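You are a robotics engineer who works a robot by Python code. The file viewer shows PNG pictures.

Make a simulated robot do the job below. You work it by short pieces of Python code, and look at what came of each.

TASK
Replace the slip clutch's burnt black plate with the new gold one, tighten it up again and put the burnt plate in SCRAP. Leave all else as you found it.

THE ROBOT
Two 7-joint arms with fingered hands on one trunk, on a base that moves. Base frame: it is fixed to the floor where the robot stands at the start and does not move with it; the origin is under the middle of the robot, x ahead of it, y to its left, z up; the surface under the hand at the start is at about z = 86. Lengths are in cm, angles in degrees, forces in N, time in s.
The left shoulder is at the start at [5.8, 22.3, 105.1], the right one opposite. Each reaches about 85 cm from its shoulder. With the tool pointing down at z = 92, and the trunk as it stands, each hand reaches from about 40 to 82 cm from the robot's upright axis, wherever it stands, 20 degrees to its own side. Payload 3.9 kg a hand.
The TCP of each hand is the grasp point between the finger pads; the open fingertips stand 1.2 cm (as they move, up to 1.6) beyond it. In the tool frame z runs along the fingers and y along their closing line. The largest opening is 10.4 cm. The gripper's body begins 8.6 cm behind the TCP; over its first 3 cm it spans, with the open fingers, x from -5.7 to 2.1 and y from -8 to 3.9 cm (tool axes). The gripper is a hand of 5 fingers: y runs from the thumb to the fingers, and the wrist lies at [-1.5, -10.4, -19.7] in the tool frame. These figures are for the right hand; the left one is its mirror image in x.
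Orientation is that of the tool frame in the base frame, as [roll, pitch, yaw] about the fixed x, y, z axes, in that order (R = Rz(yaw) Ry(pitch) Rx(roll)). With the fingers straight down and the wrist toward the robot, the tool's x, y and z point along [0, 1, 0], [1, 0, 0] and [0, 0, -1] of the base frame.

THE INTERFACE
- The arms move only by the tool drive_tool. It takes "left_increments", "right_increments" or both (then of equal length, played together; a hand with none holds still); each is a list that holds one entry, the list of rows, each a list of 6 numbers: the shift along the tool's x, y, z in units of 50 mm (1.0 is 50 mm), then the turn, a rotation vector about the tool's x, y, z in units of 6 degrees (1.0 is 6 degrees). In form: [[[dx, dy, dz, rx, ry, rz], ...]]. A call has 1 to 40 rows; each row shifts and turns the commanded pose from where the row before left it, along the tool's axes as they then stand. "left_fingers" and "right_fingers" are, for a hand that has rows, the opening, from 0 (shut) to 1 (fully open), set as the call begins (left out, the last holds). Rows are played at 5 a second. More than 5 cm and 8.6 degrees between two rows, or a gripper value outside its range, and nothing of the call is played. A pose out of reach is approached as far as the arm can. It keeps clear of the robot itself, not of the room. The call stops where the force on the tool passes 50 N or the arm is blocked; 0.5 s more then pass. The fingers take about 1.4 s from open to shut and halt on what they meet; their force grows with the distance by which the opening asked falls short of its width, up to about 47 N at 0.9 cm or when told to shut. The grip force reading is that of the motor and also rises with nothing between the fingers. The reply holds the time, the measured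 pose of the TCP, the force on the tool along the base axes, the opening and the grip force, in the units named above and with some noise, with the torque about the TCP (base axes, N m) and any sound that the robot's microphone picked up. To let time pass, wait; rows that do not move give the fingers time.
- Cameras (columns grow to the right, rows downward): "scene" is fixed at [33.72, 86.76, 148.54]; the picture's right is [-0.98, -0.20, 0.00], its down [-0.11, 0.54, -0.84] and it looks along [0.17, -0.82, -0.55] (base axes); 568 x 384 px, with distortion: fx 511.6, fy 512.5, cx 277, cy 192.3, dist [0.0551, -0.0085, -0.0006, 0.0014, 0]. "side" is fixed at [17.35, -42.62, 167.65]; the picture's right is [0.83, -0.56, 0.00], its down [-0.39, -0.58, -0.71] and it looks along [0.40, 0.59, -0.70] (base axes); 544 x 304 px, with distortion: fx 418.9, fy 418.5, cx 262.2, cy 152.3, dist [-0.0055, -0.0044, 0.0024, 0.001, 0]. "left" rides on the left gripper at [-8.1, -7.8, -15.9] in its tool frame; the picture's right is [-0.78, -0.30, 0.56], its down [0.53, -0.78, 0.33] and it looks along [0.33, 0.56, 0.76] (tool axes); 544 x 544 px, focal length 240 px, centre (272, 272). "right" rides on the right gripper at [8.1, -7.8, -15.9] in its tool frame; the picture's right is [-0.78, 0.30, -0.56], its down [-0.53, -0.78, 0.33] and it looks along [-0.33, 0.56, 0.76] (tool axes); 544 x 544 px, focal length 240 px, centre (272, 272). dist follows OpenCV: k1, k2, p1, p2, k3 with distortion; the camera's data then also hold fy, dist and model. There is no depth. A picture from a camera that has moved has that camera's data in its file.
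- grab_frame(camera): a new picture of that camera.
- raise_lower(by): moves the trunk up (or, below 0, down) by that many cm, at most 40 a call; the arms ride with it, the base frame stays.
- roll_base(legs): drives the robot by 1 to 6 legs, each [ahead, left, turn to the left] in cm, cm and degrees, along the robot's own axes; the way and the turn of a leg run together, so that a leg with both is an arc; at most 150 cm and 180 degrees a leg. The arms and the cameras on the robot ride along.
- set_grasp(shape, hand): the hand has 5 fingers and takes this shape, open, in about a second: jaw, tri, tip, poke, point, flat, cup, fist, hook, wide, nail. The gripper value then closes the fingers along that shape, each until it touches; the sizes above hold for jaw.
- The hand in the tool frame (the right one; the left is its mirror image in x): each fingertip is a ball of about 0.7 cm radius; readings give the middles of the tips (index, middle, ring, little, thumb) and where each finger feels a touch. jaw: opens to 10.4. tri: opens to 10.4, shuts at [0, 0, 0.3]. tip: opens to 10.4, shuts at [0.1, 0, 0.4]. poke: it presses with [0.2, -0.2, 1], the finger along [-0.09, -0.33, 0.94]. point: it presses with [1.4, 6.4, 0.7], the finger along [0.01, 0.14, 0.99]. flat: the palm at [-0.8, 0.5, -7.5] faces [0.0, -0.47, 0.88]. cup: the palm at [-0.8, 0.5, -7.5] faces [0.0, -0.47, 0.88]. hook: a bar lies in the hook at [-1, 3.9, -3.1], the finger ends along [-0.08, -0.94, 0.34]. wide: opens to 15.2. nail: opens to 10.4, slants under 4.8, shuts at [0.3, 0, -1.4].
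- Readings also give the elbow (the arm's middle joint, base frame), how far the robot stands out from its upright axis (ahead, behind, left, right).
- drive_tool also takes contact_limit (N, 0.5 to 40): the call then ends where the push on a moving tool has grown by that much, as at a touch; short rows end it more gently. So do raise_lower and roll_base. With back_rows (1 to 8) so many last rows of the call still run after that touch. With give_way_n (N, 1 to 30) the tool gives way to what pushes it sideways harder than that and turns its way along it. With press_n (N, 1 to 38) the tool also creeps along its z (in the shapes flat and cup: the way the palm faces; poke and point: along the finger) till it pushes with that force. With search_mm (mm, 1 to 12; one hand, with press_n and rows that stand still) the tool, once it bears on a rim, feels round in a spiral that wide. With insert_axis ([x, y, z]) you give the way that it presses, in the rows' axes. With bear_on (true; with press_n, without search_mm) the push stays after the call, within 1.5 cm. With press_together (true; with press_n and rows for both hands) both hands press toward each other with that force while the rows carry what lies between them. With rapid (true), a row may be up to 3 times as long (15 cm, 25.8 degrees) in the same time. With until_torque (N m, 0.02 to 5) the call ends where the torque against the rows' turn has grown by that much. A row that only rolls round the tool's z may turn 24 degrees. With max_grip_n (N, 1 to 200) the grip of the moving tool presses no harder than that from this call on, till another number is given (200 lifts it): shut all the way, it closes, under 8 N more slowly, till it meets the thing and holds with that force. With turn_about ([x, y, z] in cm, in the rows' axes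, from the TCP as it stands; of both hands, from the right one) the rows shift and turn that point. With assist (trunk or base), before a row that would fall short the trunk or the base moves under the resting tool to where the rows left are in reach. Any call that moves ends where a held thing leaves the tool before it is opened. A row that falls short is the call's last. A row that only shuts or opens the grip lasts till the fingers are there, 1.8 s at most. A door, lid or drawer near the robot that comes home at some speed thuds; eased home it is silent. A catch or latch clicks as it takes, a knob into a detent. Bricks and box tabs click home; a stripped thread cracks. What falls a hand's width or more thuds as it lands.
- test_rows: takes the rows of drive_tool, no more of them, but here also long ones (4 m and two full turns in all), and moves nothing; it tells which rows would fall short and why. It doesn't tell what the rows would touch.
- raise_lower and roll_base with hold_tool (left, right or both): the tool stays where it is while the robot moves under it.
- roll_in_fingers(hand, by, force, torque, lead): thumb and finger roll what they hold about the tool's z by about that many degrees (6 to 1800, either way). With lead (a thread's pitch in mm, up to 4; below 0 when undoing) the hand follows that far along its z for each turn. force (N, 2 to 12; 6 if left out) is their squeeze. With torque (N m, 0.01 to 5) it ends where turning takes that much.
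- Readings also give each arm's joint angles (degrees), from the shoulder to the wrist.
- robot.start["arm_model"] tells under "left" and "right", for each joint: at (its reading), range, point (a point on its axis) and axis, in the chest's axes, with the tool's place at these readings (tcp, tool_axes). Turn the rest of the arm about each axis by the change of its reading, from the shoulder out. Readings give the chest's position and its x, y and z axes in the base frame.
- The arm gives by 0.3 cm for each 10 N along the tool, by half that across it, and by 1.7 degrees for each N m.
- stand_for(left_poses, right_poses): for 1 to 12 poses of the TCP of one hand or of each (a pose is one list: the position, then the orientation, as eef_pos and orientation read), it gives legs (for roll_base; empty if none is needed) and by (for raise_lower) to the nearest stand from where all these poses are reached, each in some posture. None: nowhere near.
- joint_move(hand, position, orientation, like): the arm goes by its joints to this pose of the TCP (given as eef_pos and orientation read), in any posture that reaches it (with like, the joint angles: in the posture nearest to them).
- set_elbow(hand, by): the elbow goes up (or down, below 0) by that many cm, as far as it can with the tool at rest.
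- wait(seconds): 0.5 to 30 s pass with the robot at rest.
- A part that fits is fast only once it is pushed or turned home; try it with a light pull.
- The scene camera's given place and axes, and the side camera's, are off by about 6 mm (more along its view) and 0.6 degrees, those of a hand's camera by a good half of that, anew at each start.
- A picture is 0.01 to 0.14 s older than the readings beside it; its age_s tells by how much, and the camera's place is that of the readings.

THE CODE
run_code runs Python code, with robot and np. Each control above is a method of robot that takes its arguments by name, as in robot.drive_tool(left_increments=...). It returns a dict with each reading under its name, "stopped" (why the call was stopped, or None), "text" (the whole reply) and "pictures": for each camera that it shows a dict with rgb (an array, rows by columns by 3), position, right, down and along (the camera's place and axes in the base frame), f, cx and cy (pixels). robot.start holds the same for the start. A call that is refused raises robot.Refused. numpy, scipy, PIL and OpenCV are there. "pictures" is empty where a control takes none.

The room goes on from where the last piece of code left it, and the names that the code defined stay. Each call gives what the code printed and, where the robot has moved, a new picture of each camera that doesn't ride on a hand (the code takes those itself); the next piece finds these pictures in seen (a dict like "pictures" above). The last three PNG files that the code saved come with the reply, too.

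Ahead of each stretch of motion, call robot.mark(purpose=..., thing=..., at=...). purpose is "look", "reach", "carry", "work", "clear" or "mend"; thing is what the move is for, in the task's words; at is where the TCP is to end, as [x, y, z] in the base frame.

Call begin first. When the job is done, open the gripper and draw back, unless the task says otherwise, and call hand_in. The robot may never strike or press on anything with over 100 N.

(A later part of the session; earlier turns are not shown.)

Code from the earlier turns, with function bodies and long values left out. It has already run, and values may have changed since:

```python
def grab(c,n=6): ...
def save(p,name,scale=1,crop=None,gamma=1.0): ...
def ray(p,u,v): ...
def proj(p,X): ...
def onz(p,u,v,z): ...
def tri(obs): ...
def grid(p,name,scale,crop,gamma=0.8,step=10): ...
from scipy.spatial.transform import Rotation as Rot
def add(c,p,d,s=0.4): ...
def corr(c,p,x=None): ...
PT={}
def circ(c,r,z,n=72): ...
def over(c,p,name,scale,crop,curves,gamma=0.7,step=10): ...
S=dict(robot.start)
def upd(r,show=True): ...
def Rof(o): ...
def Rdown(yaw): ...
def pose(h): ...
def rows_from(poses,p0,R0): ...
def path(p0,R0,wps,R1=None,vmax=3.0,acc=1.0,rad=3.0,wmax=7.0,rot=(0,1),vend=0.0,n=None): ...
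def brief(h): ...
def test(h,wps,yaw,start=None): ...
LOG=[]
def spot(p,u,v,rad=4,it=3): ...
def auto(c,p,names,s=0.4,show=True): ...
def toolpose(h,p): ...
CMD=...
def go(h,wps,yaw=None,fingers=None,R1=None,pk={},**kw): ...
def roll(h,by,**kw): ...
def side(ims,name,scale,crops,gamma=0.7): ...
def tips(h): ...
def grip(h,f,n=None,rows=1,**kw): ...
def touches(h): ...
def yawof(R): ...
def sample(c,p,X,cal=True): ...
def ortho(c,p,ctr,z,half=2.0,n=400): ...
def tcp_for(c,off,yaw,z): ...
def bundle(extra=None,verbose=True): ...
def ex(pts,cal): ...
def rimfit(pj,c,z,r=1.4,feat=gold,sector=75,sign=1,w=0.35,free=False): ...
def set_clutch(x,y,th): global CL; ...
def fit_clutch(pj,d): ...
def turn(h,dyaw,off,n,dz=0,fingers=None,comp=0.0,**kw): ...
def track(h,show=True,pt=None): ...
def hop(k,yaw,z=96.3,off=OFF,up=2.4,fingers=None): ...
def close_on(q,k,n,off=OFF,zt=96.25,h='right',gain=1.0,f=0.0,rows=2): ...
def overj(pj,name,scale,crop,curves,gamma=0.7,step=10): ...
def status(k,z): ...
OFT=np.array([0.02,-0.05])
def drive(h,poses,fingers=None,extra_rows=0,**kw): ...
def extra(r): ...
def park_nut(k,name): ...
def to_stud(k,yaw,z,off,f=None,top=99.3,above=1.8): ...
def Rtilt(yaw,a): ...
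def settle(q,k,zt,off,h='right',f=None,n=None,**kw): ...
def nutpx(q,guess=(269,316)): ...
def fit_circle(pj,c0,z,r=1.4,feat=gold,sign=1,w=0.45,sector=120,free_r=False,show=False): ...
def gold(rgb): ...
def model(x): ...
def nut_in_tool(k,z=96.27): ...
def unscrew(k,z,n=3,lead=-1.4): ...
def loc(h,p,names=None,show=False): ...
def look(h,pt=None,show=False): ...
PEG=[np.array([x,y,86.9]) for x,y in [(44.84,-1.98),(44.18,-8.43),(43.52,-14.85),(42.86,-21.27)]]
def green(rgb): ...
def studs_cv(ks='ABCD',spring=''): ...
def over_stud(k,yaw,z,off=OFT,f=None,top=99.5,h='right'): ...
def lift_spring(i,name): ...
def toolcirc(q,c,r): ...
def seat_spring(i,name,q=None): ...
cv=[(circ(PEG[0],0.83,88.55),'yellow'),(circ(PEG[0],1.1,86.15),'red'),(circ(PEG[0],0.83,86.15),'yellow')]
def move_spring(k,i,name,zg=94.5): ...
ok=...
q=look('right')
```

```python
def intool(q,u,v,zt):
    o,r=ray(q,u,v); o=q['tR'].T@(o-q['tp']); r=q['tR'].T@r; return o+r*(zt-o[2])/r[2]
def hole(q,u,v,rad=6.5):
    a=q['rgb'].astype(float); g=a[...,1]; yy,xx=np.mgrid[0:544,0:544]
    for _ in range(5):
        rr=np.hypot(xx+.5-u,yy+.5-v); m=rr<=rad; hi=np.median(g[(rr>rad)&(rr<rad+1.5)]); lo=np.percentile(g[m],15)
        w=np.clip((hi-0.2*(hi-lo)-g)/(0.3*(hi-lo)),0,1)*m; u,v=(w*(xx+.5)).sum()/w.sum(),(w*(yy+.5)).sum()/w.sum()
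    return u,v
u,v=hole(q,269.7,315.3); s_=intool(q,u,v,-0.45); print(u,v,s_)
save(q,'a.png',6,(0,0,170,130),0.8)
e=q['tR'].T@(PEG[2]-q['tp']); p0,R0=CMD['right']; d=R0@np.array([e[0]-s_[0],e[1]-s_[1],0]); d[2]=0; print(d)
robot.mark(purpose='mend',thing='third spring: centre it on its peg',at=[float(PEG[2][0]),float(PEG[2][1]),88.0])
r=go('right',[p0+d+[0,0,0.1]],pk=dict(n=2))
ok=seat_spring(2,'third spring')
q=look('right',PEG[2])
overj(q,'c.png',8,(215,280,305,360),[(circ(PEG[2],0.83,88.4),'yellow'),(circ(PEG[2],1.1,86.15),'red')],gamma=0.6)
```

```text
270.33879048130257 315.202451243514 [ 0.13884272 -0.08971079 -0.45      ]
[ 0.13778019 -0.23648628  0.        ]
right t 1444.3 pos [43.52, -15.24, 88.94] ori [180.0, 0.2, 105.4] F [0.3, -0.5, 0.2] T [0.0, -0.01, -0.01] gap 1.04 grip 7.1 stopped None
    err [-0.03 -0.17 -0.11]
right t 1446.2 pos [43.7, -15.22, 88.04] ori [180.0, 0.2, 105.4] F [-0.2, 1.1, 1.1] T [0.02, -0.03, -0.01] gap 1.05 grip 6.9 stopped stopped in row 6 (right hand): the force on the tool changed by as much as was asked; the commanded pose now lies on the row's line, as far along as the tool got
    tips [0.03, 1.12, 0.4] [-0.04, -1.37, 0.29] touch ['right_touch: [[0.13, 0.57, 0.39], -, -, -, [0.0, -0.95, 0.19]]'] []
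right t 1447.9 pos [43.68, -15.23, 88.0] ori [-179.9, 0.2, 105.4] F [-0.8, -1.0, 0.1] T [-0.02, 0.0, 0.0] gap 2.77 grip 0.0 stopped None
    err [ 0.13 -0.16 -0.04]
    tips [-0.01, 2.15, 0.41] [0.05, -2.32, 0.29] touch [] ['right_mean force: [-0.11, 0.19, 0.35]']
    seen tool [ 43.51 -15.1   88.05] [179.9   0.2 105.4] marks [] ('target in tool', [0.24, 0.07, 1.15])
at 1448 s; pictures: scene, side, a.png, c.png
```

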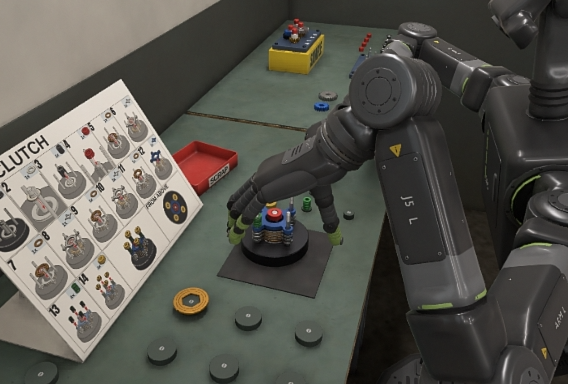

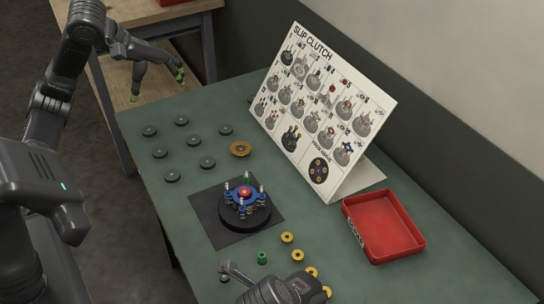

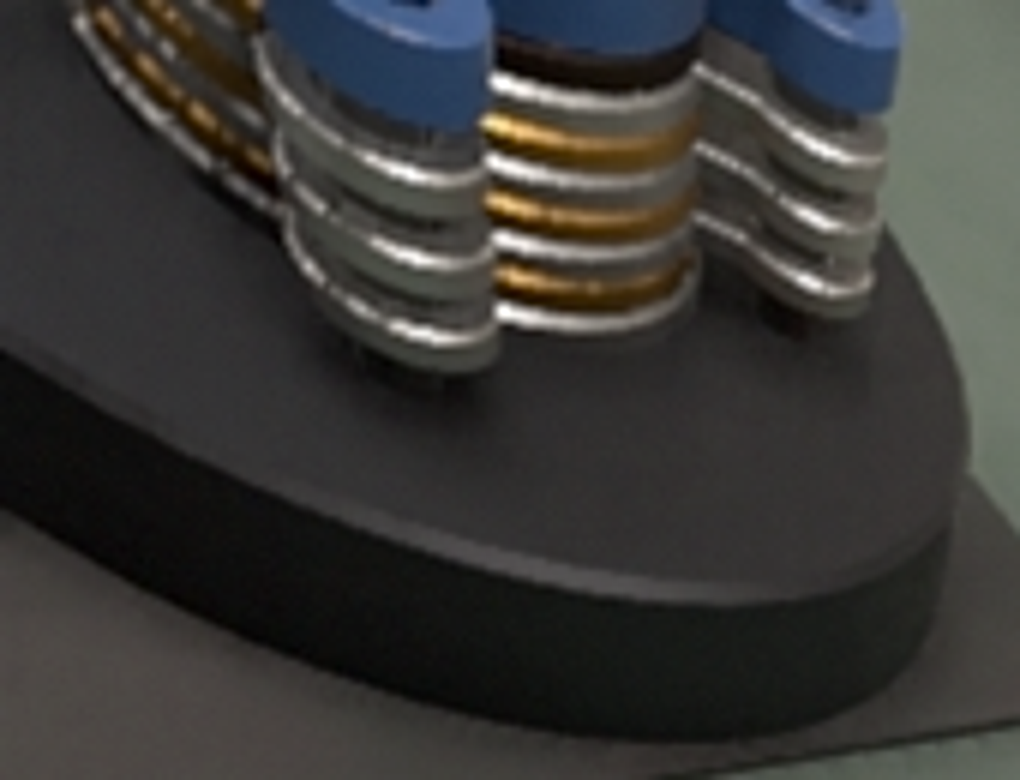

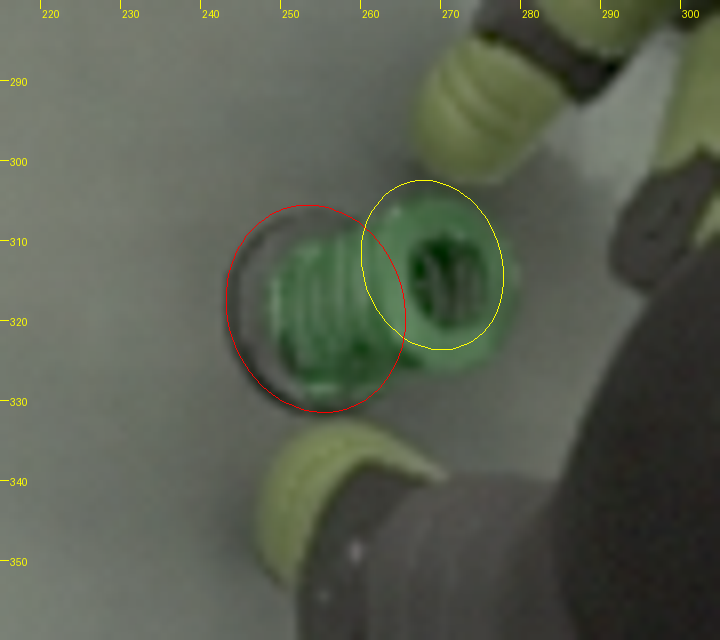

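```python
def seat_spring(i,name,q=None,off=(0.02,-0.12)):
    p0,R0=CMD['right']; d=np.zeros(3)
    if q is not None:
        e=q['tR'].T@(PEG[i]-q['tp']); d=0.8*R0@np.array([e[0]-off[0],e[1]-off[1],0]); d[2]=0
        if np.linalg.norm(d)<0.06: d*=0
    zb=S['right_eef_pos'][2]-p0[2]
    r=go('right',[p0+d+[0,0,-0.3],[p0[0]+d[0],p0[1]+d[1],87.6-zb]],pk=dict(vmax=0.25,acc=0.25,rad=0.2),contact_limit=2.5); tips('right')
    if not r['stopped'] or S['right_eef_pos'][2]>88.5: print('not seated?'); return False
    robot.mark(purpose='clear',thing=name+' on its peg',at=[float(PEG[i][0]),float(PEG[i][1]),92.0])
    r=grip('right',0.28,rows=1); return True
k,i,name,zg='A',3,'fourth spring',94.5
robot.mark(purpose='reach',thing=name,at=[float(PT[k][0]),float(PT[k][1]),zg])
q=over_stud(k,105,98.0,f=0.28)
r=settle(q,PT[k],zg,OFT)
q=look('right',PT[k]); e=q['tR'].T@(PT[k]-q['tp'])
r=close_on(q,k,7,off=OFT,zt=q['tp'][2],f=0.0,rows=1) if (abs(e[0])>0.16 or abs(e[1]+0.05)>0.25) else grip('right',0.0,7,rows=1)
zt=q['tp'][2]-94.95
assert 0.6<S['right_finger_gap']<1.5
q=lift_spring(i,name)
u,v=hole(q,270,316); s_=intool(q,u,v,zt); print(u,v,s_)
cv=[(circ(PEG[i],0.34,86.9),'red'),(circ(PEG[i],1.1,86.15),'red'),(toolcirc(q,s_,0.83),'yellow'),(toolcirc(q,s_+[0,0,2.25],0.83),'yellow')]
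overj(q,'b.png',8,(215,280,305,360),cv,gamma=0.6)
ok=seat_spring(i,name,q,s_)
q=look('right',PEG[i])
overj(q,'c.png',8,(215,280,305,360),[(circ(PEG[i],0.83,88.4),'yellow'),(circ(PEG[i],1.1,86.15),'red')],gamma=0.6)
```

```text
right t 1452.1 pos [51.5, 14.4, 97.99] ori [-179.9, 0.3, 105.4] F [-0.6, -0.2, 1.4] T [-0.02, -0.02, -0.03] gap 2.77 grip 0.0 stopped None
    err [-0.14  0.03 -0.01]
    seen tool [51.45 14.41 97.82] [-180.     0.2  105.3] marks ['gold', 'pfar'] ('target in tool', [-0.06, 0.12, 1.72])
right t 1453.6 pos [51.74, 14.35, 94.51] ori [180.0, 0.2, 105.4] F [0.1, 0.1, -0.9] T [-0.01, 0.01, -0.02] gap 2.77 grip 0.1 stopped None
    err [-0.08  0.02 -0.17]
    seen tool [51.62 14.42 94.41] [179.9   0.2 105.3] marks ['gold', 'pm1'] ('target in tool', [-0.04, -0.04, -1.69])
right t 1455.2 pos [51.77, 14.31, 94.47] ori [180.0, 0.2, 105.3] F [2.2, 0.1, -0.9] T [-0.02, -0.03, -0.01] gap 0.61 grip 7.0 stopped None
    err [-0.05 -0.02 -0.21]
    tips [0.22, 0.89, 0.52] [0.01, -1.57, 0.28] touch ['right_touch: [[0.21, 0.63, 0.46], -, -, -, [0.12, -0.9, 0.25]]'] ['right_mean force: [0.83, 0.1, 0.14]']
right t 1457.6 pos [51.65, 14.37, 98.73] ori [-179.9, 0.2, 105.4] F [-0.1, -0.6, 0.2] T [-0.02, -0.02, -0.01] gap 0.62 grip 7.4 stopped None
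    err [-0.17  0.04 -0.25]
right t 1462.2 pos [42.97, -21.34, 89.76] ori [180.0, 0.2, 105.3] F [0.9, 0.1, 0.1] T [0.0, 0.03, -0.02] gap 0.61 grip 7.0 stopped None
    err [-0.01 -0.08 -0.14]
    tips [0.08, 1.03, 0.51] [0.16, -1.51, 0.3] touch ['right_touch: [[0.07, 0.54, 0.49], -, -, -, [-0.01, -0.97, 0.26]]'] []
    seen tool [ 42.91 -21.29  89.73] [1.799e+02 1.000e-01 1.052e+02] marks [] ('target in tool', [0.03, -0.05, 2.83])
271.31644934804416 316.9836327163308 [ 0.05732784 -0.22287365 -0.54317524]
right t 1464.6 pos [43.04, -21.34, 88.15] ori [-179.9, 0.2, 105.3] F [0.7, 1.2, 2.3] T [0.01, -0.01, 0.01] gap 0.61 grip 7.3 stopped stopped in row 10 (right hand): the force on the tool changed by as much as was asked; the commanded pose now lies on the row's line, as far along as the tool got
    tips [0.08, 1.03, 0.51] [0.16, -1.51, 0.3] touch ['right_touch: [[0.09, 0.49, 0.47], -, -, -, [0.12, -1.0, 0.28]]'] []
right t 1466.3 pos [43.05, -21.33, 88.12] ori [-179.9, 0.2, 105.4] F [-0.7, -0.3, 0.2] T [0.0, -0.02, -0.02] gap 2.78 grip 0.0 stopped None
    err [-0.07 -0.09 -0.03]
    tips [0.04, 2.18, 0.33] [0.02, -2.28, 0.31] touch [] ['right_mean force: [0.02, 0.05, 0.47]']
    seen tool [ 43.14 -21.4   87.99] [179.9   0.2 105.4] marks [] ('target in tool', [0.2, -0.23, 1.09])
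at 1466 s; pictures: scene, side, b.png, c.png
```

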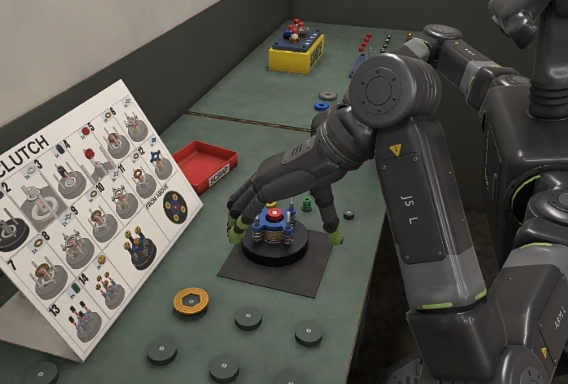

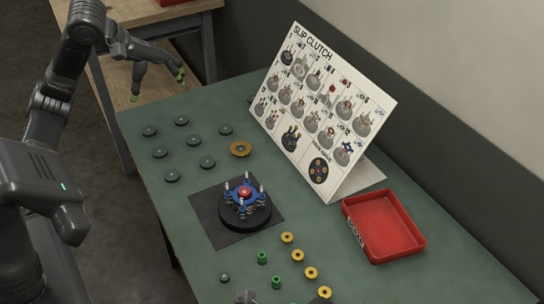

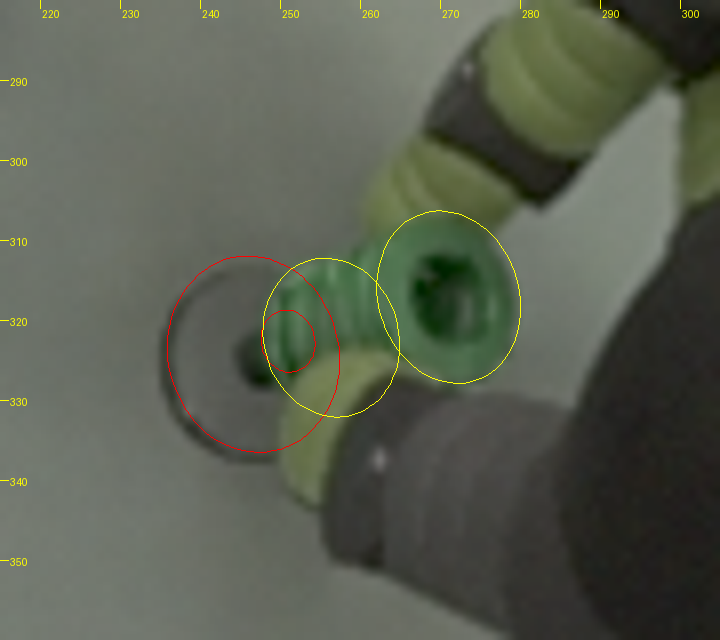

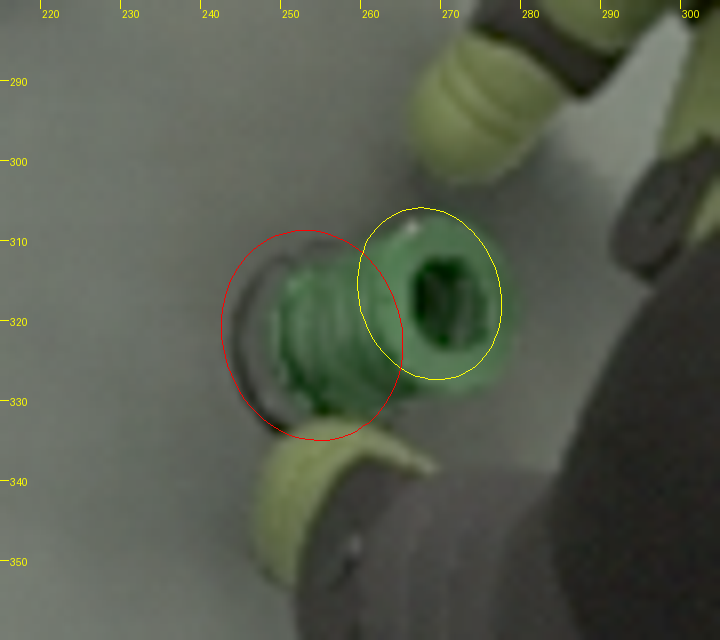

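```python
robot.mark(purpose='reach',thing='blue pressure plate of the slip clutch',at=[float(CL[0]),float(CL[1]),92.6])
r=upd(robot.set_grasp(shape='tri',hand='left')); brief('left'); print(S['left_fingertips'],S['left_joint angles'])
ps=grab('scene',1); pd=grab('side',1); pl=grab('left',1)
pL,RL=pose('left')
cv=[(pL+RL@np.array(t),'magenta') for t in S['left_fingertips']]
over('scene',ps,'a.png',7,(205,140,355,265),cv,0.6)
over('side',pd,'b.png',10,(115,30,205,115),cv,0.6)
over('left',pl,'c.png',5,(150,200,330,420),cv,0.6)
```

```text
left t 1467.2 pos [41.95, 36.82, 110.07] ori [-180.0, 0.0, 89.9] F [-0.8, -0.4, 0.2] T [-0.03, 0.04, 0.0] gap 10.2 grip 0.0 stopped None
[[-0.86, 5.79, 0.3], [0.88, 5.95, 0.33], [2.64, -0.7, -5.39], [3.71, -0.88, -5.62], [0.05, -5.84, 0.16]] [94.6, 66.6, -29.1, 110.6, 82.1, -114.9, 33.7]
at 1467 s; pictures: scene, side, a.png, b.png, c.png
```

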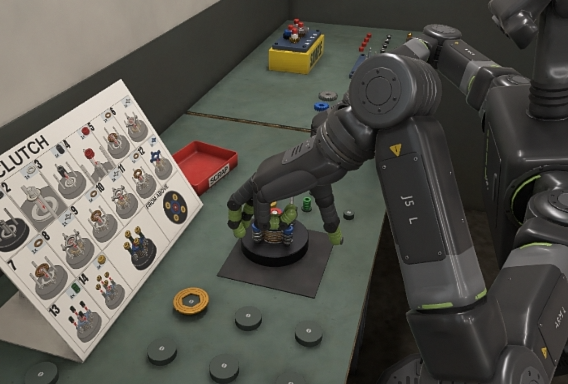

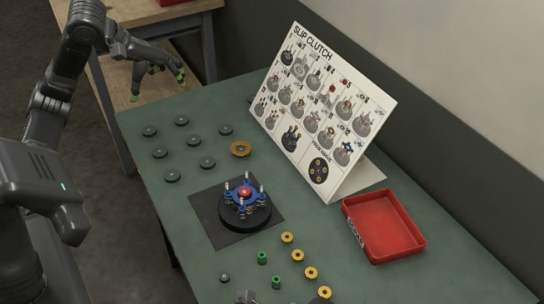

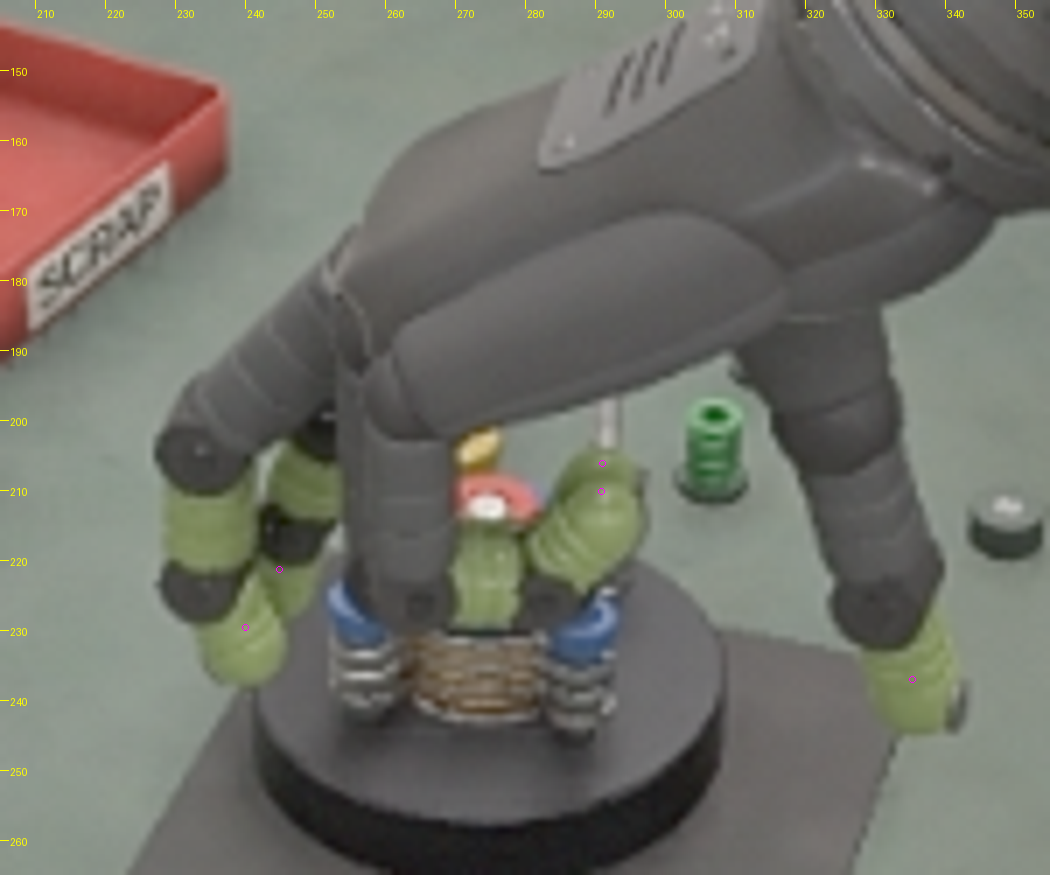

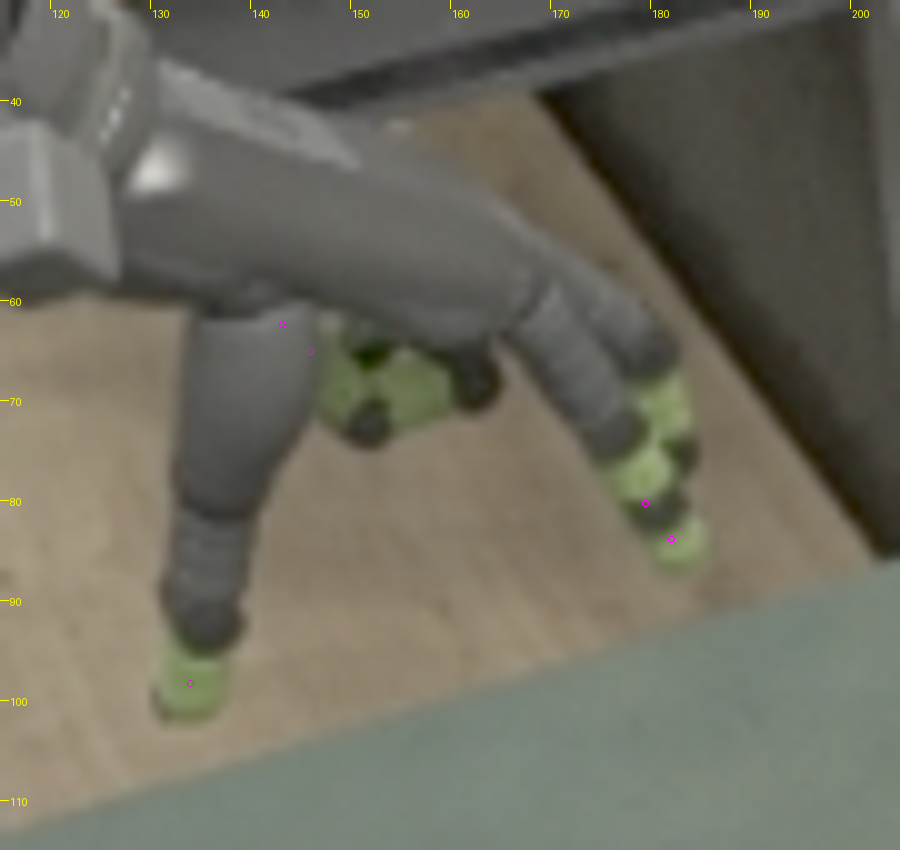

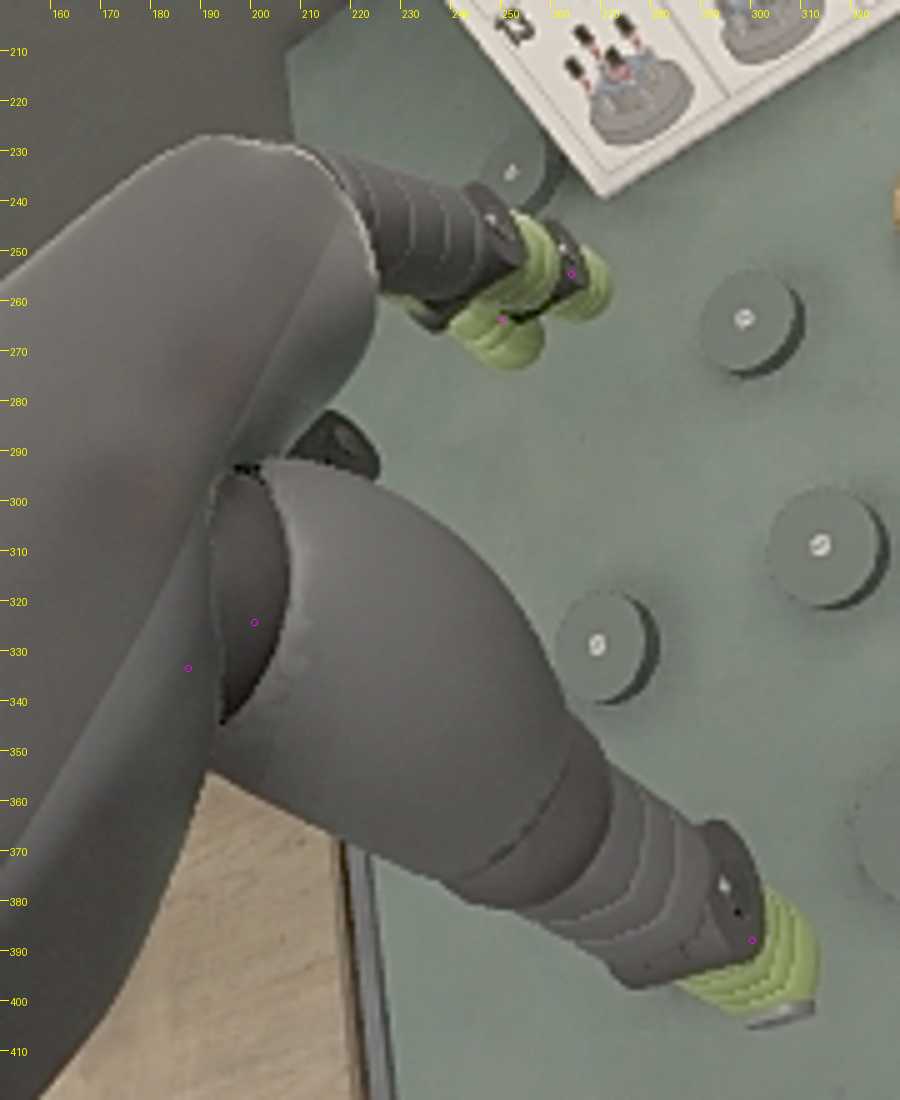

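```python
import inspect
ps=grab('scene'); pd=grab('side'); pl=grab('left')
save(ps,'s.png',2); save(pd,'d.png',2); save(pl,'l.png',2)
print(S['text'])
```

```text
clock: 1467.2
left_eef_pos: [41.95, 36.82, 110.07]
left_orientation: [-180.0, 0.0, 89.9]
left_force: [-0.8, -0.4, 0.2]
left_torque: [-0.03, 0.04, 0.0]
left_finger_gap: 10.2
left_grasp_force: 0.0
left_shape: tri
left_fingertips: [[-0.86, 5.79, 0.3], [0.88, 5.95, 0.33], [2.64, -0.7, -5.39], [3.71, -0.88, -5.62], [0.05, -5.84, 0.16]]
left_joint angles: [94.6, 66.6, -29.1, 110.6, 82.1, -114.9, 33.7]
left_elbow: [19.78, 52.03, 105.73]
right_eef_pos: [43.05, -21.34, 88.12]
right_orientation: [-179.9, 0.2, 105.4]
right_force: [0.1, -0.2, 0.2]
right_torque: [0.0, 0.01, 0.01]
right_finger_gap: 2.75
right_grasp_force: 0.0
right_shape: tip
right_fingertips: [[0.04, 2.18, 0.33], [-0.89, -0.42, -4.62], [-2.46, -0.68, -5.45], [-3.72, -0.81, -6.15], [0.02, -2.28, 0.31]]
right_joint angles: [107.7, 69.4, -92.1, 135.1, -114.1, 69.1, -124.4]
right_elbow: [19.08, -52.34, 106.59]
trunk travel left (down, up): [-17.4, 21.7]
robot x, y, heading: [-0.0, 0.05, 0.0]
stands out: [49.6, 42.4, 59.8, 58.6]
chest position: [2.0, 0.07, 105.54]
chest axes: [[0.9856, -0.0001, -0.1691], [0.0, 1.0, -0.0003], [0.1691, 0.0003, 0.9856]]
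at 1467 s; pictures: s.png, d.png, l.png
```

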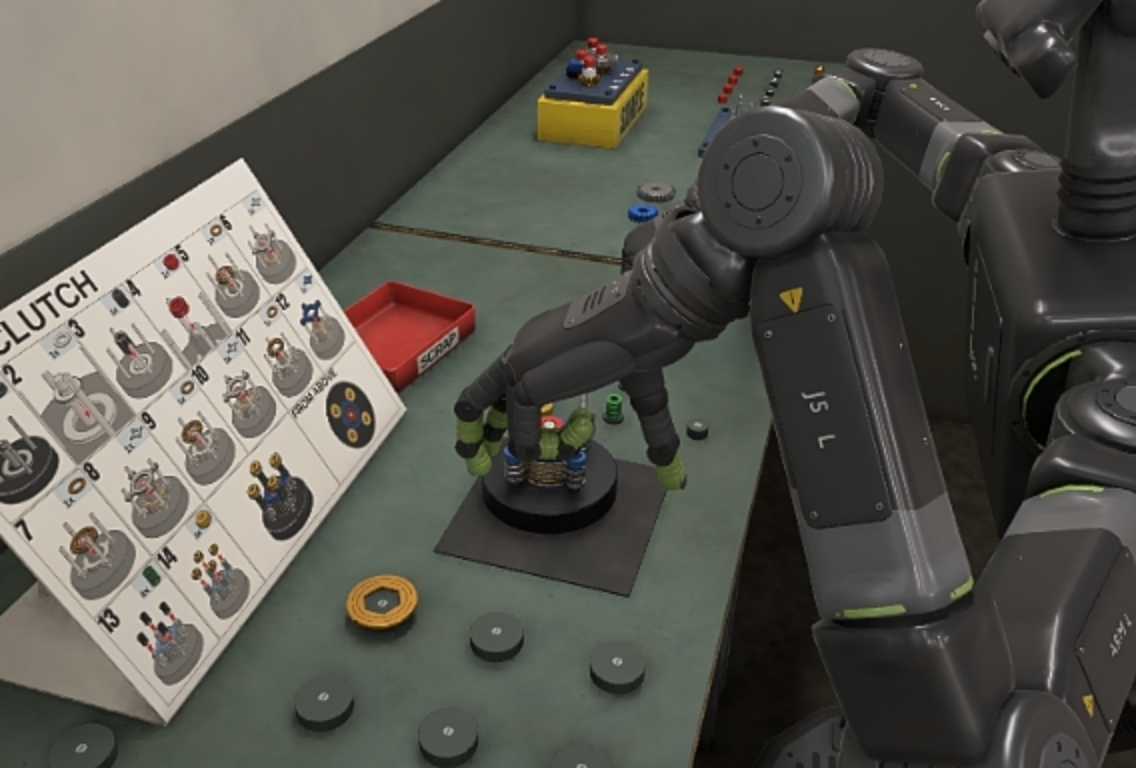

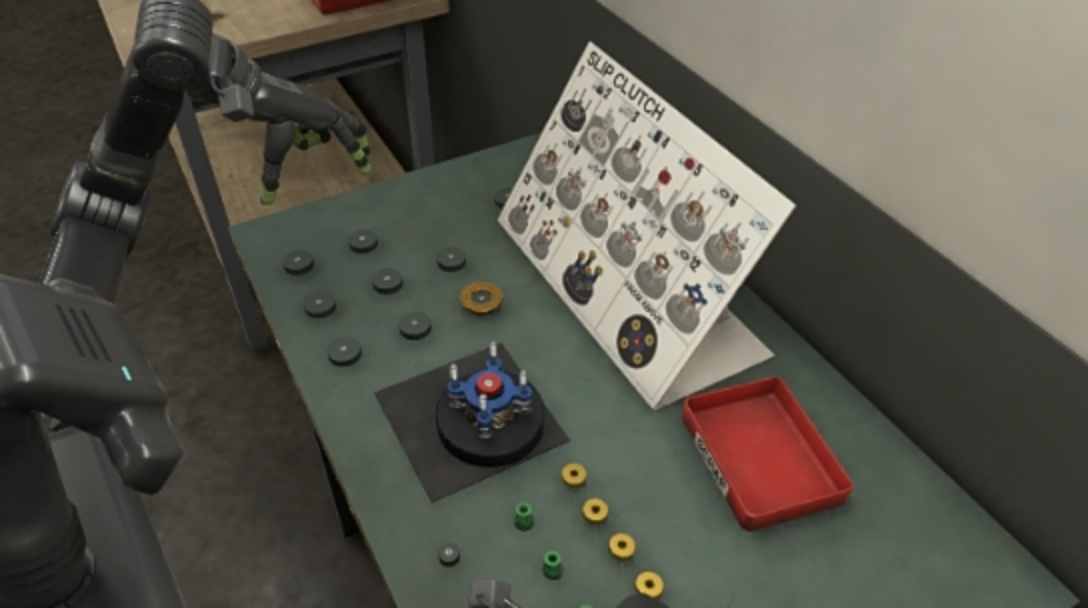

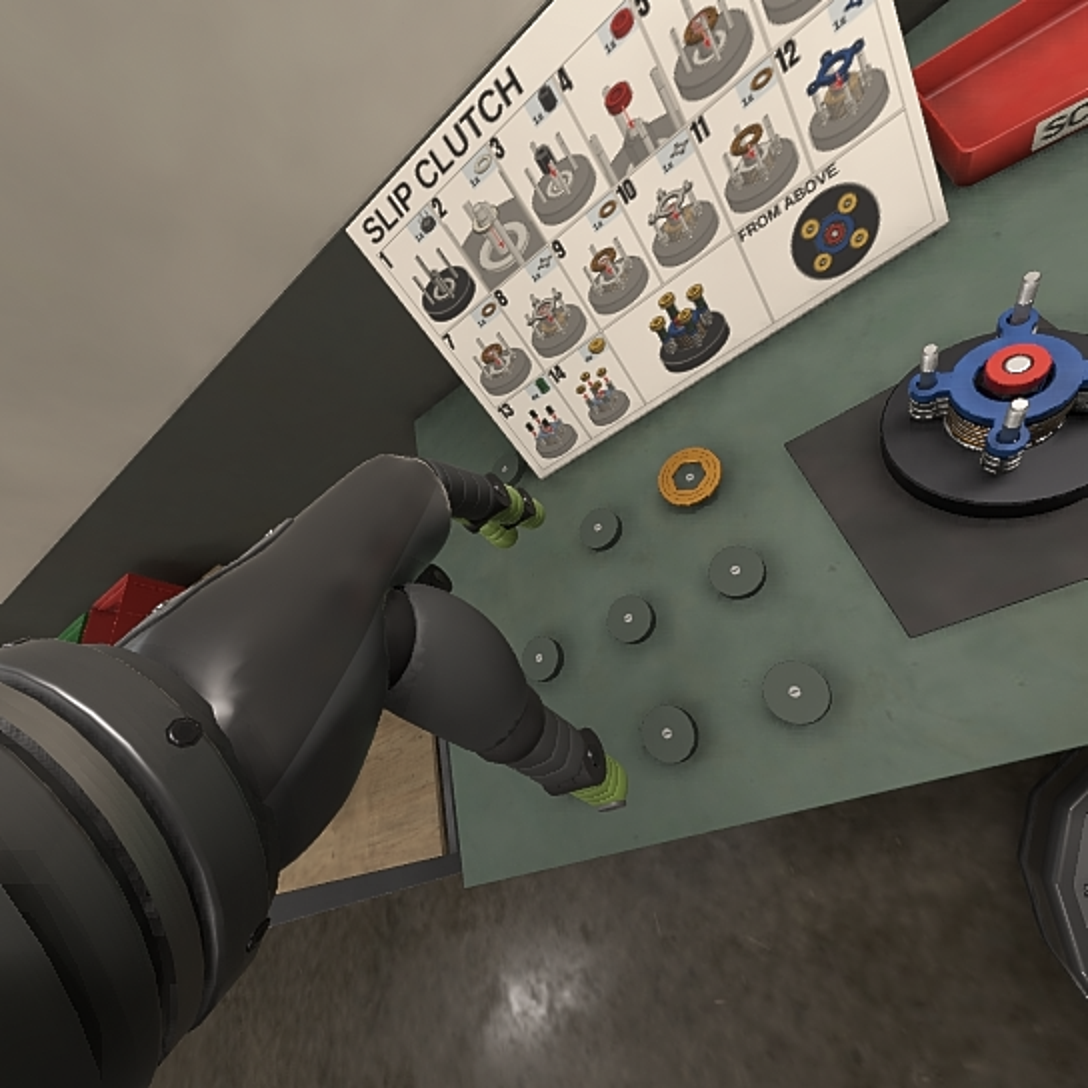

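```python
ps=grab('scene',10); pd=grab('side',10)
grid(ps,'s.png',8,(220,170,350,255),gamma=0.6)
grid(pd,'d.png',12,(120,40,195,110),gamma=0.6)
```

```text
at 1467 s; pictures: s.png, d.png
```

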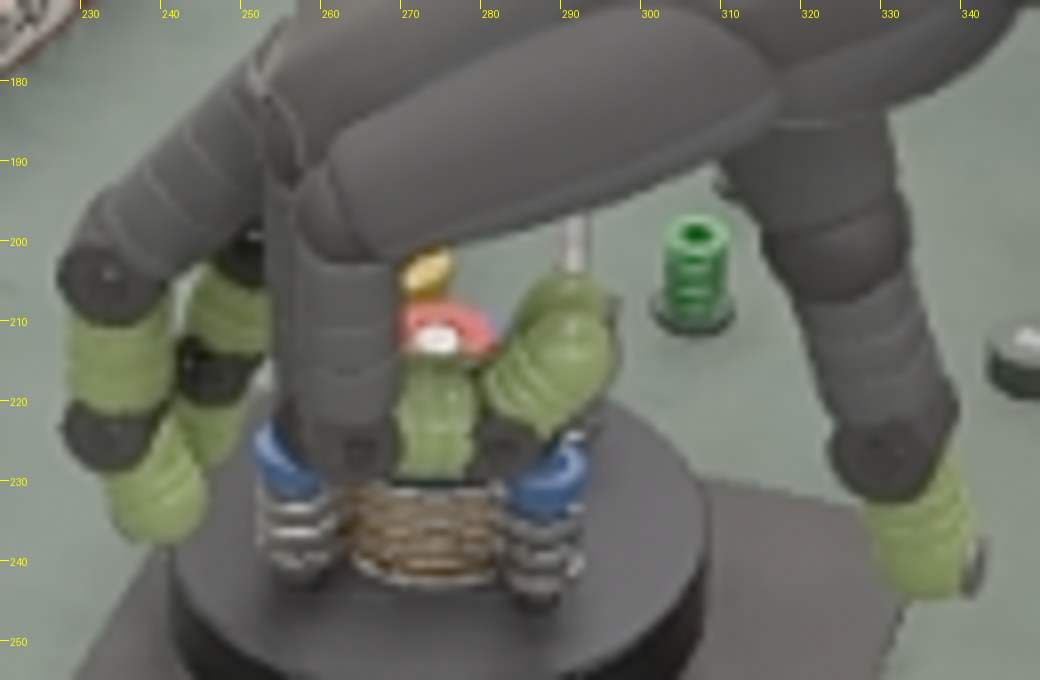

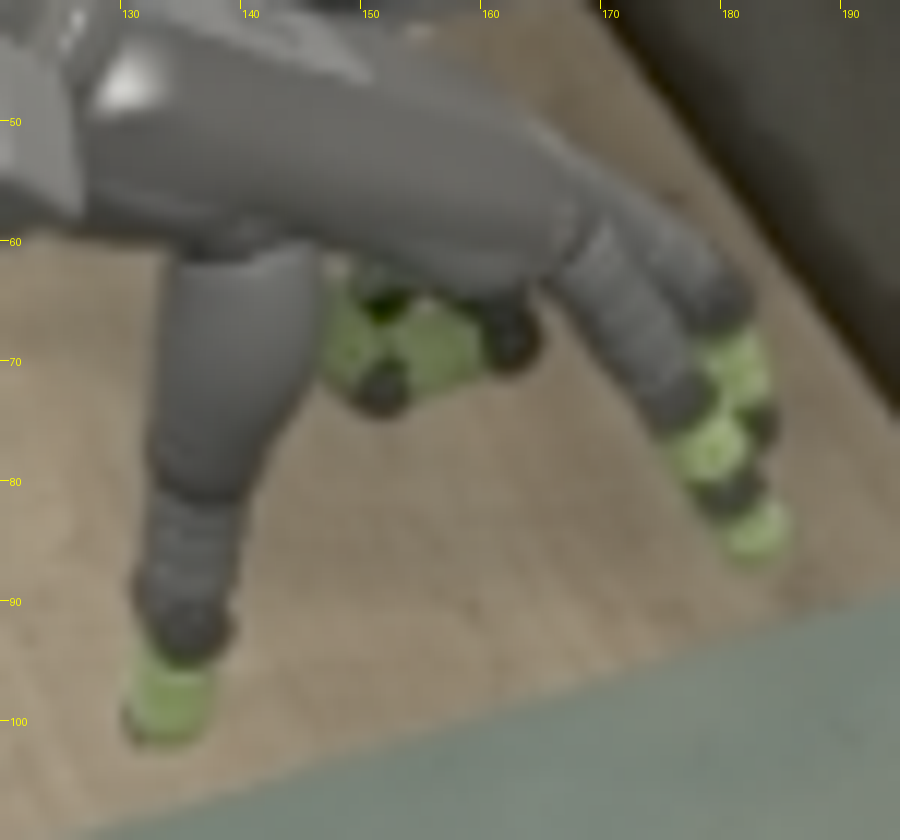

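```python
pL,RL=pose('left')
qs=corr('scene',ps); qd=corr('side',pd)
def on_tx(q,u,v,x):
    o,r=ray(q,u,v); o=RL.T@(o-pL); r=RL.T@r; return np.round(o+r*(x-o[0])/r[0],2)
print('little PIP',[on_tx(qs,264,226,x) for x in (4.2,4.8,5.2)])
print('little DIP',[on_tx(qs,283,226,x) for x in (4.0,4.5,5.0)])
print('little lowest',[on_tx(qs,273,230,x) for x in (4.0,4.5,5.0)])
print('ring PIP',[on_tx(qd,162.5,68,x) for x in (1.5,2.0,2.5,3.0,3.5,4)])
print('ring DIP',[on_tx(qd,152,72.5,x) for x in (1.5,2.0,2.5,3.0,3.5,4)])
print('ring DIP2',[on_tx(qd,152,64.5,x) for x in (1.5,2.0,2.5,3.0,3.5,4)])
T=np.array(S['left_fingertips']); W=pL+T@RL.T
print(np.round(proj(qs,W),1)); print(np.round(proj(qd,W),1))
print('mid PIP',tri([(qs,233.5,204.5),(qd,179.5,64.5)])[0], )
for a,b in (((233.5,204.5),(179.5,64.5)),((234,224),(183,76)),((250,201),(176.5,73.5)),((247,216),(180.5,81.5)),((330,226.5),(135,92)),((264,226),(162.5,68)),((283,226),(152,72.5))):
    X,e=tri([(qs,*a),(qd,*b)]); print(np.round(RL.T@(X-pL),2),e)
```

```text
little PIP [array([ 4.2 ,  2.1 , -3.29]), array([ 4.8 ,  1.96, -3.76]), array([ 5.2 ,  1.87, -4.07])]
little DIP [array([ 4.  , -0.06, -3.5 ]), array([ 4.5 , -0.16, -3.88]), array([ 5.  , -0.25, -4.26])]
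little lowest [array([ 4.  ,  1.09, -2.74]), array([ 4.5 ,  0.99, -3.13]), array([ 5.  ,  0.88, -3.52])]
ring PIP [array([ 1.5 ,  2.59, -4.04]), array([ 2.  ,  2.75, -3.71]), array([ 2.5 ,  2.92, -3.38]), array([ 3.  ,  3.09, -3.05]), array([ 3.5 ,  3.25, -2.72]), array([ 4.  ,  3.42, -2.39])]
ring DIP [array([ 1.5 , -0.05, -3.81]), array([ 2.  ,  0.1 , -3.48]), array([ 2.5 ,  0.25, -3.15]), array([ 3.  ,  0.4 , -2.82]), array([ 3.5 ,  0.55, -2.49]), array([ 4.  ,  0.7 , -2.16])]
ring DIP2 [array([ 1.5 ,  0.34, -5.8 ]), array([ 2.  ,  0.5 , -5.48]), array([ 2.5 ,  0.65, -5.16]), array([ 3.  ,  0.8 , -4.84]), array([ 3.5 ,  0.95, -4.52]), array([ 4.  ,  1.11, -4.2 ])]
[[244.9 221.4]
 [240.1 229.6]
 [291.  206.3]
 [290.9 210.1]
 [335.4 237.1]]
[[182.2  83.9]
 [179.6  80.3]
 [146.   65.2]
 [143.2  62.4]
 [134.   98.4]]
mid PIP [ 48.57537481  38.00170689 113.69247241]
[ 1.19  6.62 -3.62] [array([-0.6, -0.3]), array([-0.3,  0.2])]
[ 0.86  6.84 -0.47] [array([-1. , -0.6]), array([-0.5,  0.4])]
[-0.77  4.94 -2.97] [array([0.6, 0.3]), array([ 0.3, -0.2])]
[-0.9   5.48 -0.56] [array([0.2, 0.1]), array([ 0.1, -0.1])]
[ 0.11 -5.17 -1.35] [array([0.6, 0.2]), array([ 0.3, -0.2])]
[ 3.25  2.74 -2.75] [array([-3.5, -1.8]), array([-1.6,  1.1])]
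[ 3.    0.26 -2.78] [array([-1.1, -0.5]), array([-0.5,  0.3])]
at 1467 s; pictures: none, as the robot has not moved
```

```python
def Rlean(h,yaw,a): return Rdown(yaw)@Rot.from_euler('y',a if h=='left' else -a,degrees=True).as_matrix()
# capsules of the left hand, shape tip, opening about 6.5 cm
CAPS={'midP':((0.95,3.3,-3.0),(0.95,2.6,-7.5),0.8),'midM':((0.95,3.3,-3.0),(0.9,0.4,-2.7),0.78),
'ringP':((2.8,3.0,-3.2),(2.8,2.4,-7.5),0.8),'ringM':((2.8,3.0,-3.2),(2.7,0.3,-3.0),0.78),
'litP':((4.5,2.0,-3.5),(4.5,2.0,-7.5),0.75),'litM':((4.5,2.0,-3.5),(4.2,-0.1,-3.65),0.72),
'idxD':((0,3.7,0.3),(-0.1,4.1,-0.8),0.72),'idxM':((-0.1,4.1,-0.8),(-0.5,4.2,-3.3),0.78),'idxP':((-0.5,4.2,-3.3),(-1.0,2.6,-7.5),0.8),
'thD':((0,-3.7,0.25),(0,-3.6,-1.5),0.8),'thP':((0,-3.6,-1.5),(-0.1,-3.6,-5.0),0.95)}
def segd(a,b,c,d):
    t=np.linspace(0,1,25)[:,None]; A=a+(b-a)*t; B=c+(d-c)*t
    return np.sqrt(((A[:,None]-B[None])**2).sum(-1)).min()
def clear(a,dy,zc=91.9,caps=CAPS):
    R=Rlean('left',90+dy,a); p=np.array([0,0,zc])-R@[0,0,0.3]; out={}
    for n,(u,v,r) in caps.items():
        u=p+R@u; v=p+R@v
        out[n]=min([segd(u,v,np.array([sx*2.83,sy*2.83,88]),np.array([sx*2.83,sy*2.83,95.8]))-r-0.39 for sx in (1,-1) for sy in (1,-1)]+[segd(u,v,np.array([0,0,88]),np.array([0,0,92.9]))-r-1.2])
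    return out
for a in (15,20,24,28,32):
    print(a,[(dy,)+min(((round(float(v),2),k) for k,v in clear(a,dy).items())) for dy in (-12,-6,0,6,12)])
def testR(h,poses):
    p0,R0=pose(h); return robot.test_rows(**{h+'_increments':[rows_from([(np.array(p,float),R) for p,R in poses],p0,R0)]})['text']
R=Rlean('left',94.2,23)
print(testR('left',[([46,22,102],Rlean('left',92,15)),([49,11.4,99],R),([49,11.4,92.2],R),([49,11.4,99],R),([44,42,99],R)]))
R=Rlean('right',94.2,23)
print(testR('right',[([43,-21,97],Rdown(105)),([49,11.4,99],R),([49,11.4,92.2],R),([49,11.4,99],R),([72,-10.5,95],R),([72,-10.5,88],Rdown(94)),([72,-10.5,97],R),([59,10,101],R),([59.1,29.7,95],R),([59.1,29.7,87.5],R)]))
```

```text
15 [(-12, -0.47, 'idxP'), (-6, -0.11, 'idxP'), (0, -0.12, 'ringM'), (6, -0.43, 'ringP'), (12, -0.63, 'ringP')]
20 [(-12, -0.68, 'idxP'), (-6, -0.4, 'idxP'), (0, -0.06, 'idxP'), (6, -0.27, 'thP'), (12, -0.66, 'thP')]
24 [(-12, -0.66, 'idxP'), (-6, -0.52, 'idxP'), (0, -0.25, 'idxP'), (6, -0.54, 'thP'), (12, -0.93, 'thP')]
28 [(-12, -0.51, 'idxP'), (-6, -0.49, 'idxP'), (0, -0.37, 'thP'), (6, -0.76, 'thP'), (12, -1.09, 'thP')]
32 [(-12, -0.42, 'midP'), (-6, -0.35, 'idxP'), (0, -0.53, 'thP'), (6, -0.85, 'thP'), (12, -1.08, 'thP')]
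every row is in reach
left fingertips at the last pose, as now bent (base frame): [[49.8, 41.7, 98.4], [49.8, 43.4, 99.1], [43.2, 42.3, 105.0], [43.0, 43.1, 105.6], [38.1, 41.7, 98.9]]
right hand would fall short: row 9, 10 (row 9: the arm would meet the robot's body; short by 18.2 cm and 0.0 degrees; no clear posture reaches the last pose from here; it does with the base 14.1 cm ahead and 14.1 to the left; with assist the robot looks for a place from which the rows are in reach)
right fingertips at the last pose, as now bent (base frame): [[61.6, 29.8, 87.2], [58.9, 30.7, 92.2], [58.7, 29.5, 93.6], [58.6, 28.7, 94.7], [57.1, 29.5, 87.3]]
at 1467 s; pictures: scene, side
```

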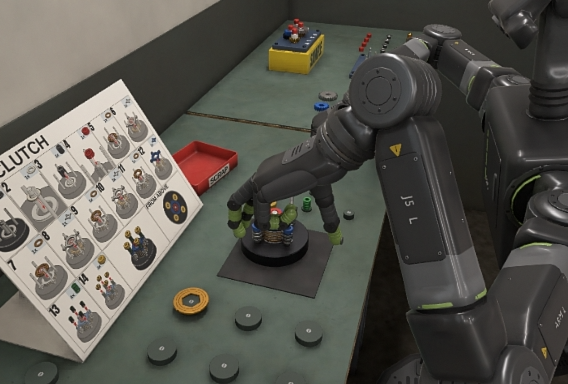

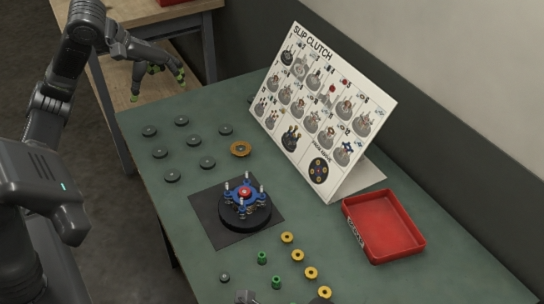

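```python
def tl(h,L):
    t=testR(h,[(p,Rdown(y)) for p,y in L]); print(h,t.split('\n')[0])
tl('left',[([46,22,102],85),([49,11.4,99],81),([49,11.4,92.2],81),([49,11.4,99],81),([70,-9,97],70),([70,-9,88],70)])
tl('left',[([46,22,102],85),([49,11.4,99],81),([70,-9,97],55),([70,-9,88],55)])
tl('left',[([46,22,102],85),([49,11.4,99],81),([70,-9,97],81),([70,-9,88],81)])
tl('left',[([46,22,102],85),([49,11.4,99],81),([72,-10.5,97],65),([72,-10.5,88],65),([72,-10.5,97],65),([55,12,101],70),([59.1,29.7,95],90),([59.1,29.7,87.4],90)])
for y in (55,70,110,125):
    tl('left',[([59.1,29.7,95],y),([59.1,29.7,87.4],y)])
tl('right',[([43,-21,97],105),([49,11.4,99],107),([49,11.4,92.2],107),([49,11.4,99],107),([42,-36,100],100)])
for y in (110,130,150):
    tl('right',[([43,-21,97],105),([49,11.4,101],107),([59.1,29.7,95],y),([59.1,29.7,87.4],y)])
import re
for t in LOG:
    if 'right_shape: jaw' in t:
        print(re.findall(r'right_finger_gap: .*',t),re.findall(r'right_fingertips: .*',t))
```

```text
left every row is in reach
left every row is in reach
left every row is in reach
left left hand would fall short: row 3, 4, 5 (row 3: the arm is stretched; short by 1.6 cm and 1.0 degrees; another posture of the arm reaches the last pose; with assist the robot looks for a place from which the rows are in reach)
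left every row is in reach
left every row is in reach
left every row is in reach
left every row is in reach
right every row is in reach
right right hand would fall short: row 3, 4 (row 3: the arm would meet the robot's body; short by 6.6 cm and 1.0 degrees; no clear posture reaches the last pose from here; it does with the base 7.1 cm ahead and 7.1 to the left; it does with the tool turned by [27.0, -13.0, 0.0] degrees about the base axes; with assist the robot looks for a place from which the rows are in reach)
right right hand would fall short: row 3, 4 (row 3: joint 2 at its end (1 is at the shoulder); short by 5.0 cm and 6.0 degrees; no clear posture reaches the last pose from here; it does with the base 10.0 cm ahead and 0.0 to the left; it does with the tool turned by [30.0, -3.0, 0.0] degrees about the base axes; with assist the robot looks for a place from which the rows are in reach)
right right hand would fall short: row 3, 4 (row 3: joint 2, 7 at its end (1 is at the shoulder); short by 4.8 cm and 9.0 degrees; no clear posture reaches the last pose from here; it does with the base 10.0 cm ahead and 0.0 to the left; it does with the tool turned by [26.0, -15.0, 0.0] degrees about the base axes; with assist the robot looks for a place from which the rows are in reach)
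at 1467 s; pictures: scene, side
```

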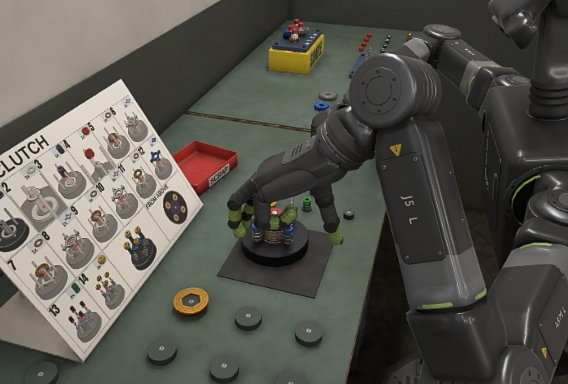

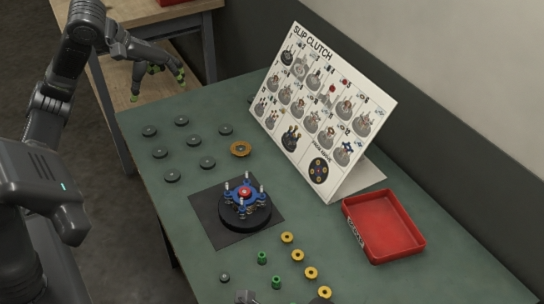

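```python
for n,(u,v) in dict(a=(683,400),b=(778,378),c=(852,487),d=(748,526)).items(): print(n,np.round(onz(qd,u/2,v/2,89.5),1))
print('board top right',tri([(qs,121,79),(qd,398,102.5)]))
O=PT['O']; YB=CL[2]+45+13
robot.mark(purpose='reach',thing='blue pressure plate',at=[float(O[0]),float(O[1]),92.7])
p0=CMD['right'][0]
r=go('right',[p0+[0,0,5.0],[46.5,-3,100.5],[O[0],O[1],99.0]],YB,pk=dict(vmax=3,acc=0.6,rad=4.0,rot=(0.2,0.9)))
r=upd(robot.set_grasp(shape='jaw',hand='right')); print(S['right_fingertips'])
q=look('right',O)
overj(q,'r.png',4,(150,190,420,460),[(PT[k],'red') for k in 'ABCDO']+[(circ(O,2.9,92.6),'yellow')])
```

```text
a [68.4 -0.9 89.5]
b [80.3 -4.8 89.5]
c [ 75.5 -20.3  89.5]
d [ 62.7 -17.4  89.5]
board top right (array([ 81.48487193,   0.12346907, 112.39237659]), [array([0.1, 0.1]), array([ 0. , -0.1])])
right t 1471.2 pos [48.87, 11.33, 98.69] ori [179.8, 0.2, 107.3] F [0.0, 0.5, -1.4] T [-0.03, -0.01, 0.0] gap 2.75 grip 0.0 stopped None
    err [-0.1  -0.02 -0.31]
[[0.49, 5.61, 0.4], [-1.07, 5.45, 0.49], [-2.8, 5.0, 0.24], [-4.22, 4.88, -1.45], [0.01, -5.94, 0.21]]
    seen tool [48.74 11.35 98.79] [179.8   0.2 107.3] marks ['gold', 'pm1', 'pfar'] ('target in tool', [-0.05, 0.2, 5.06])
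at 1472 s; pictures: scene, side, r.png
```

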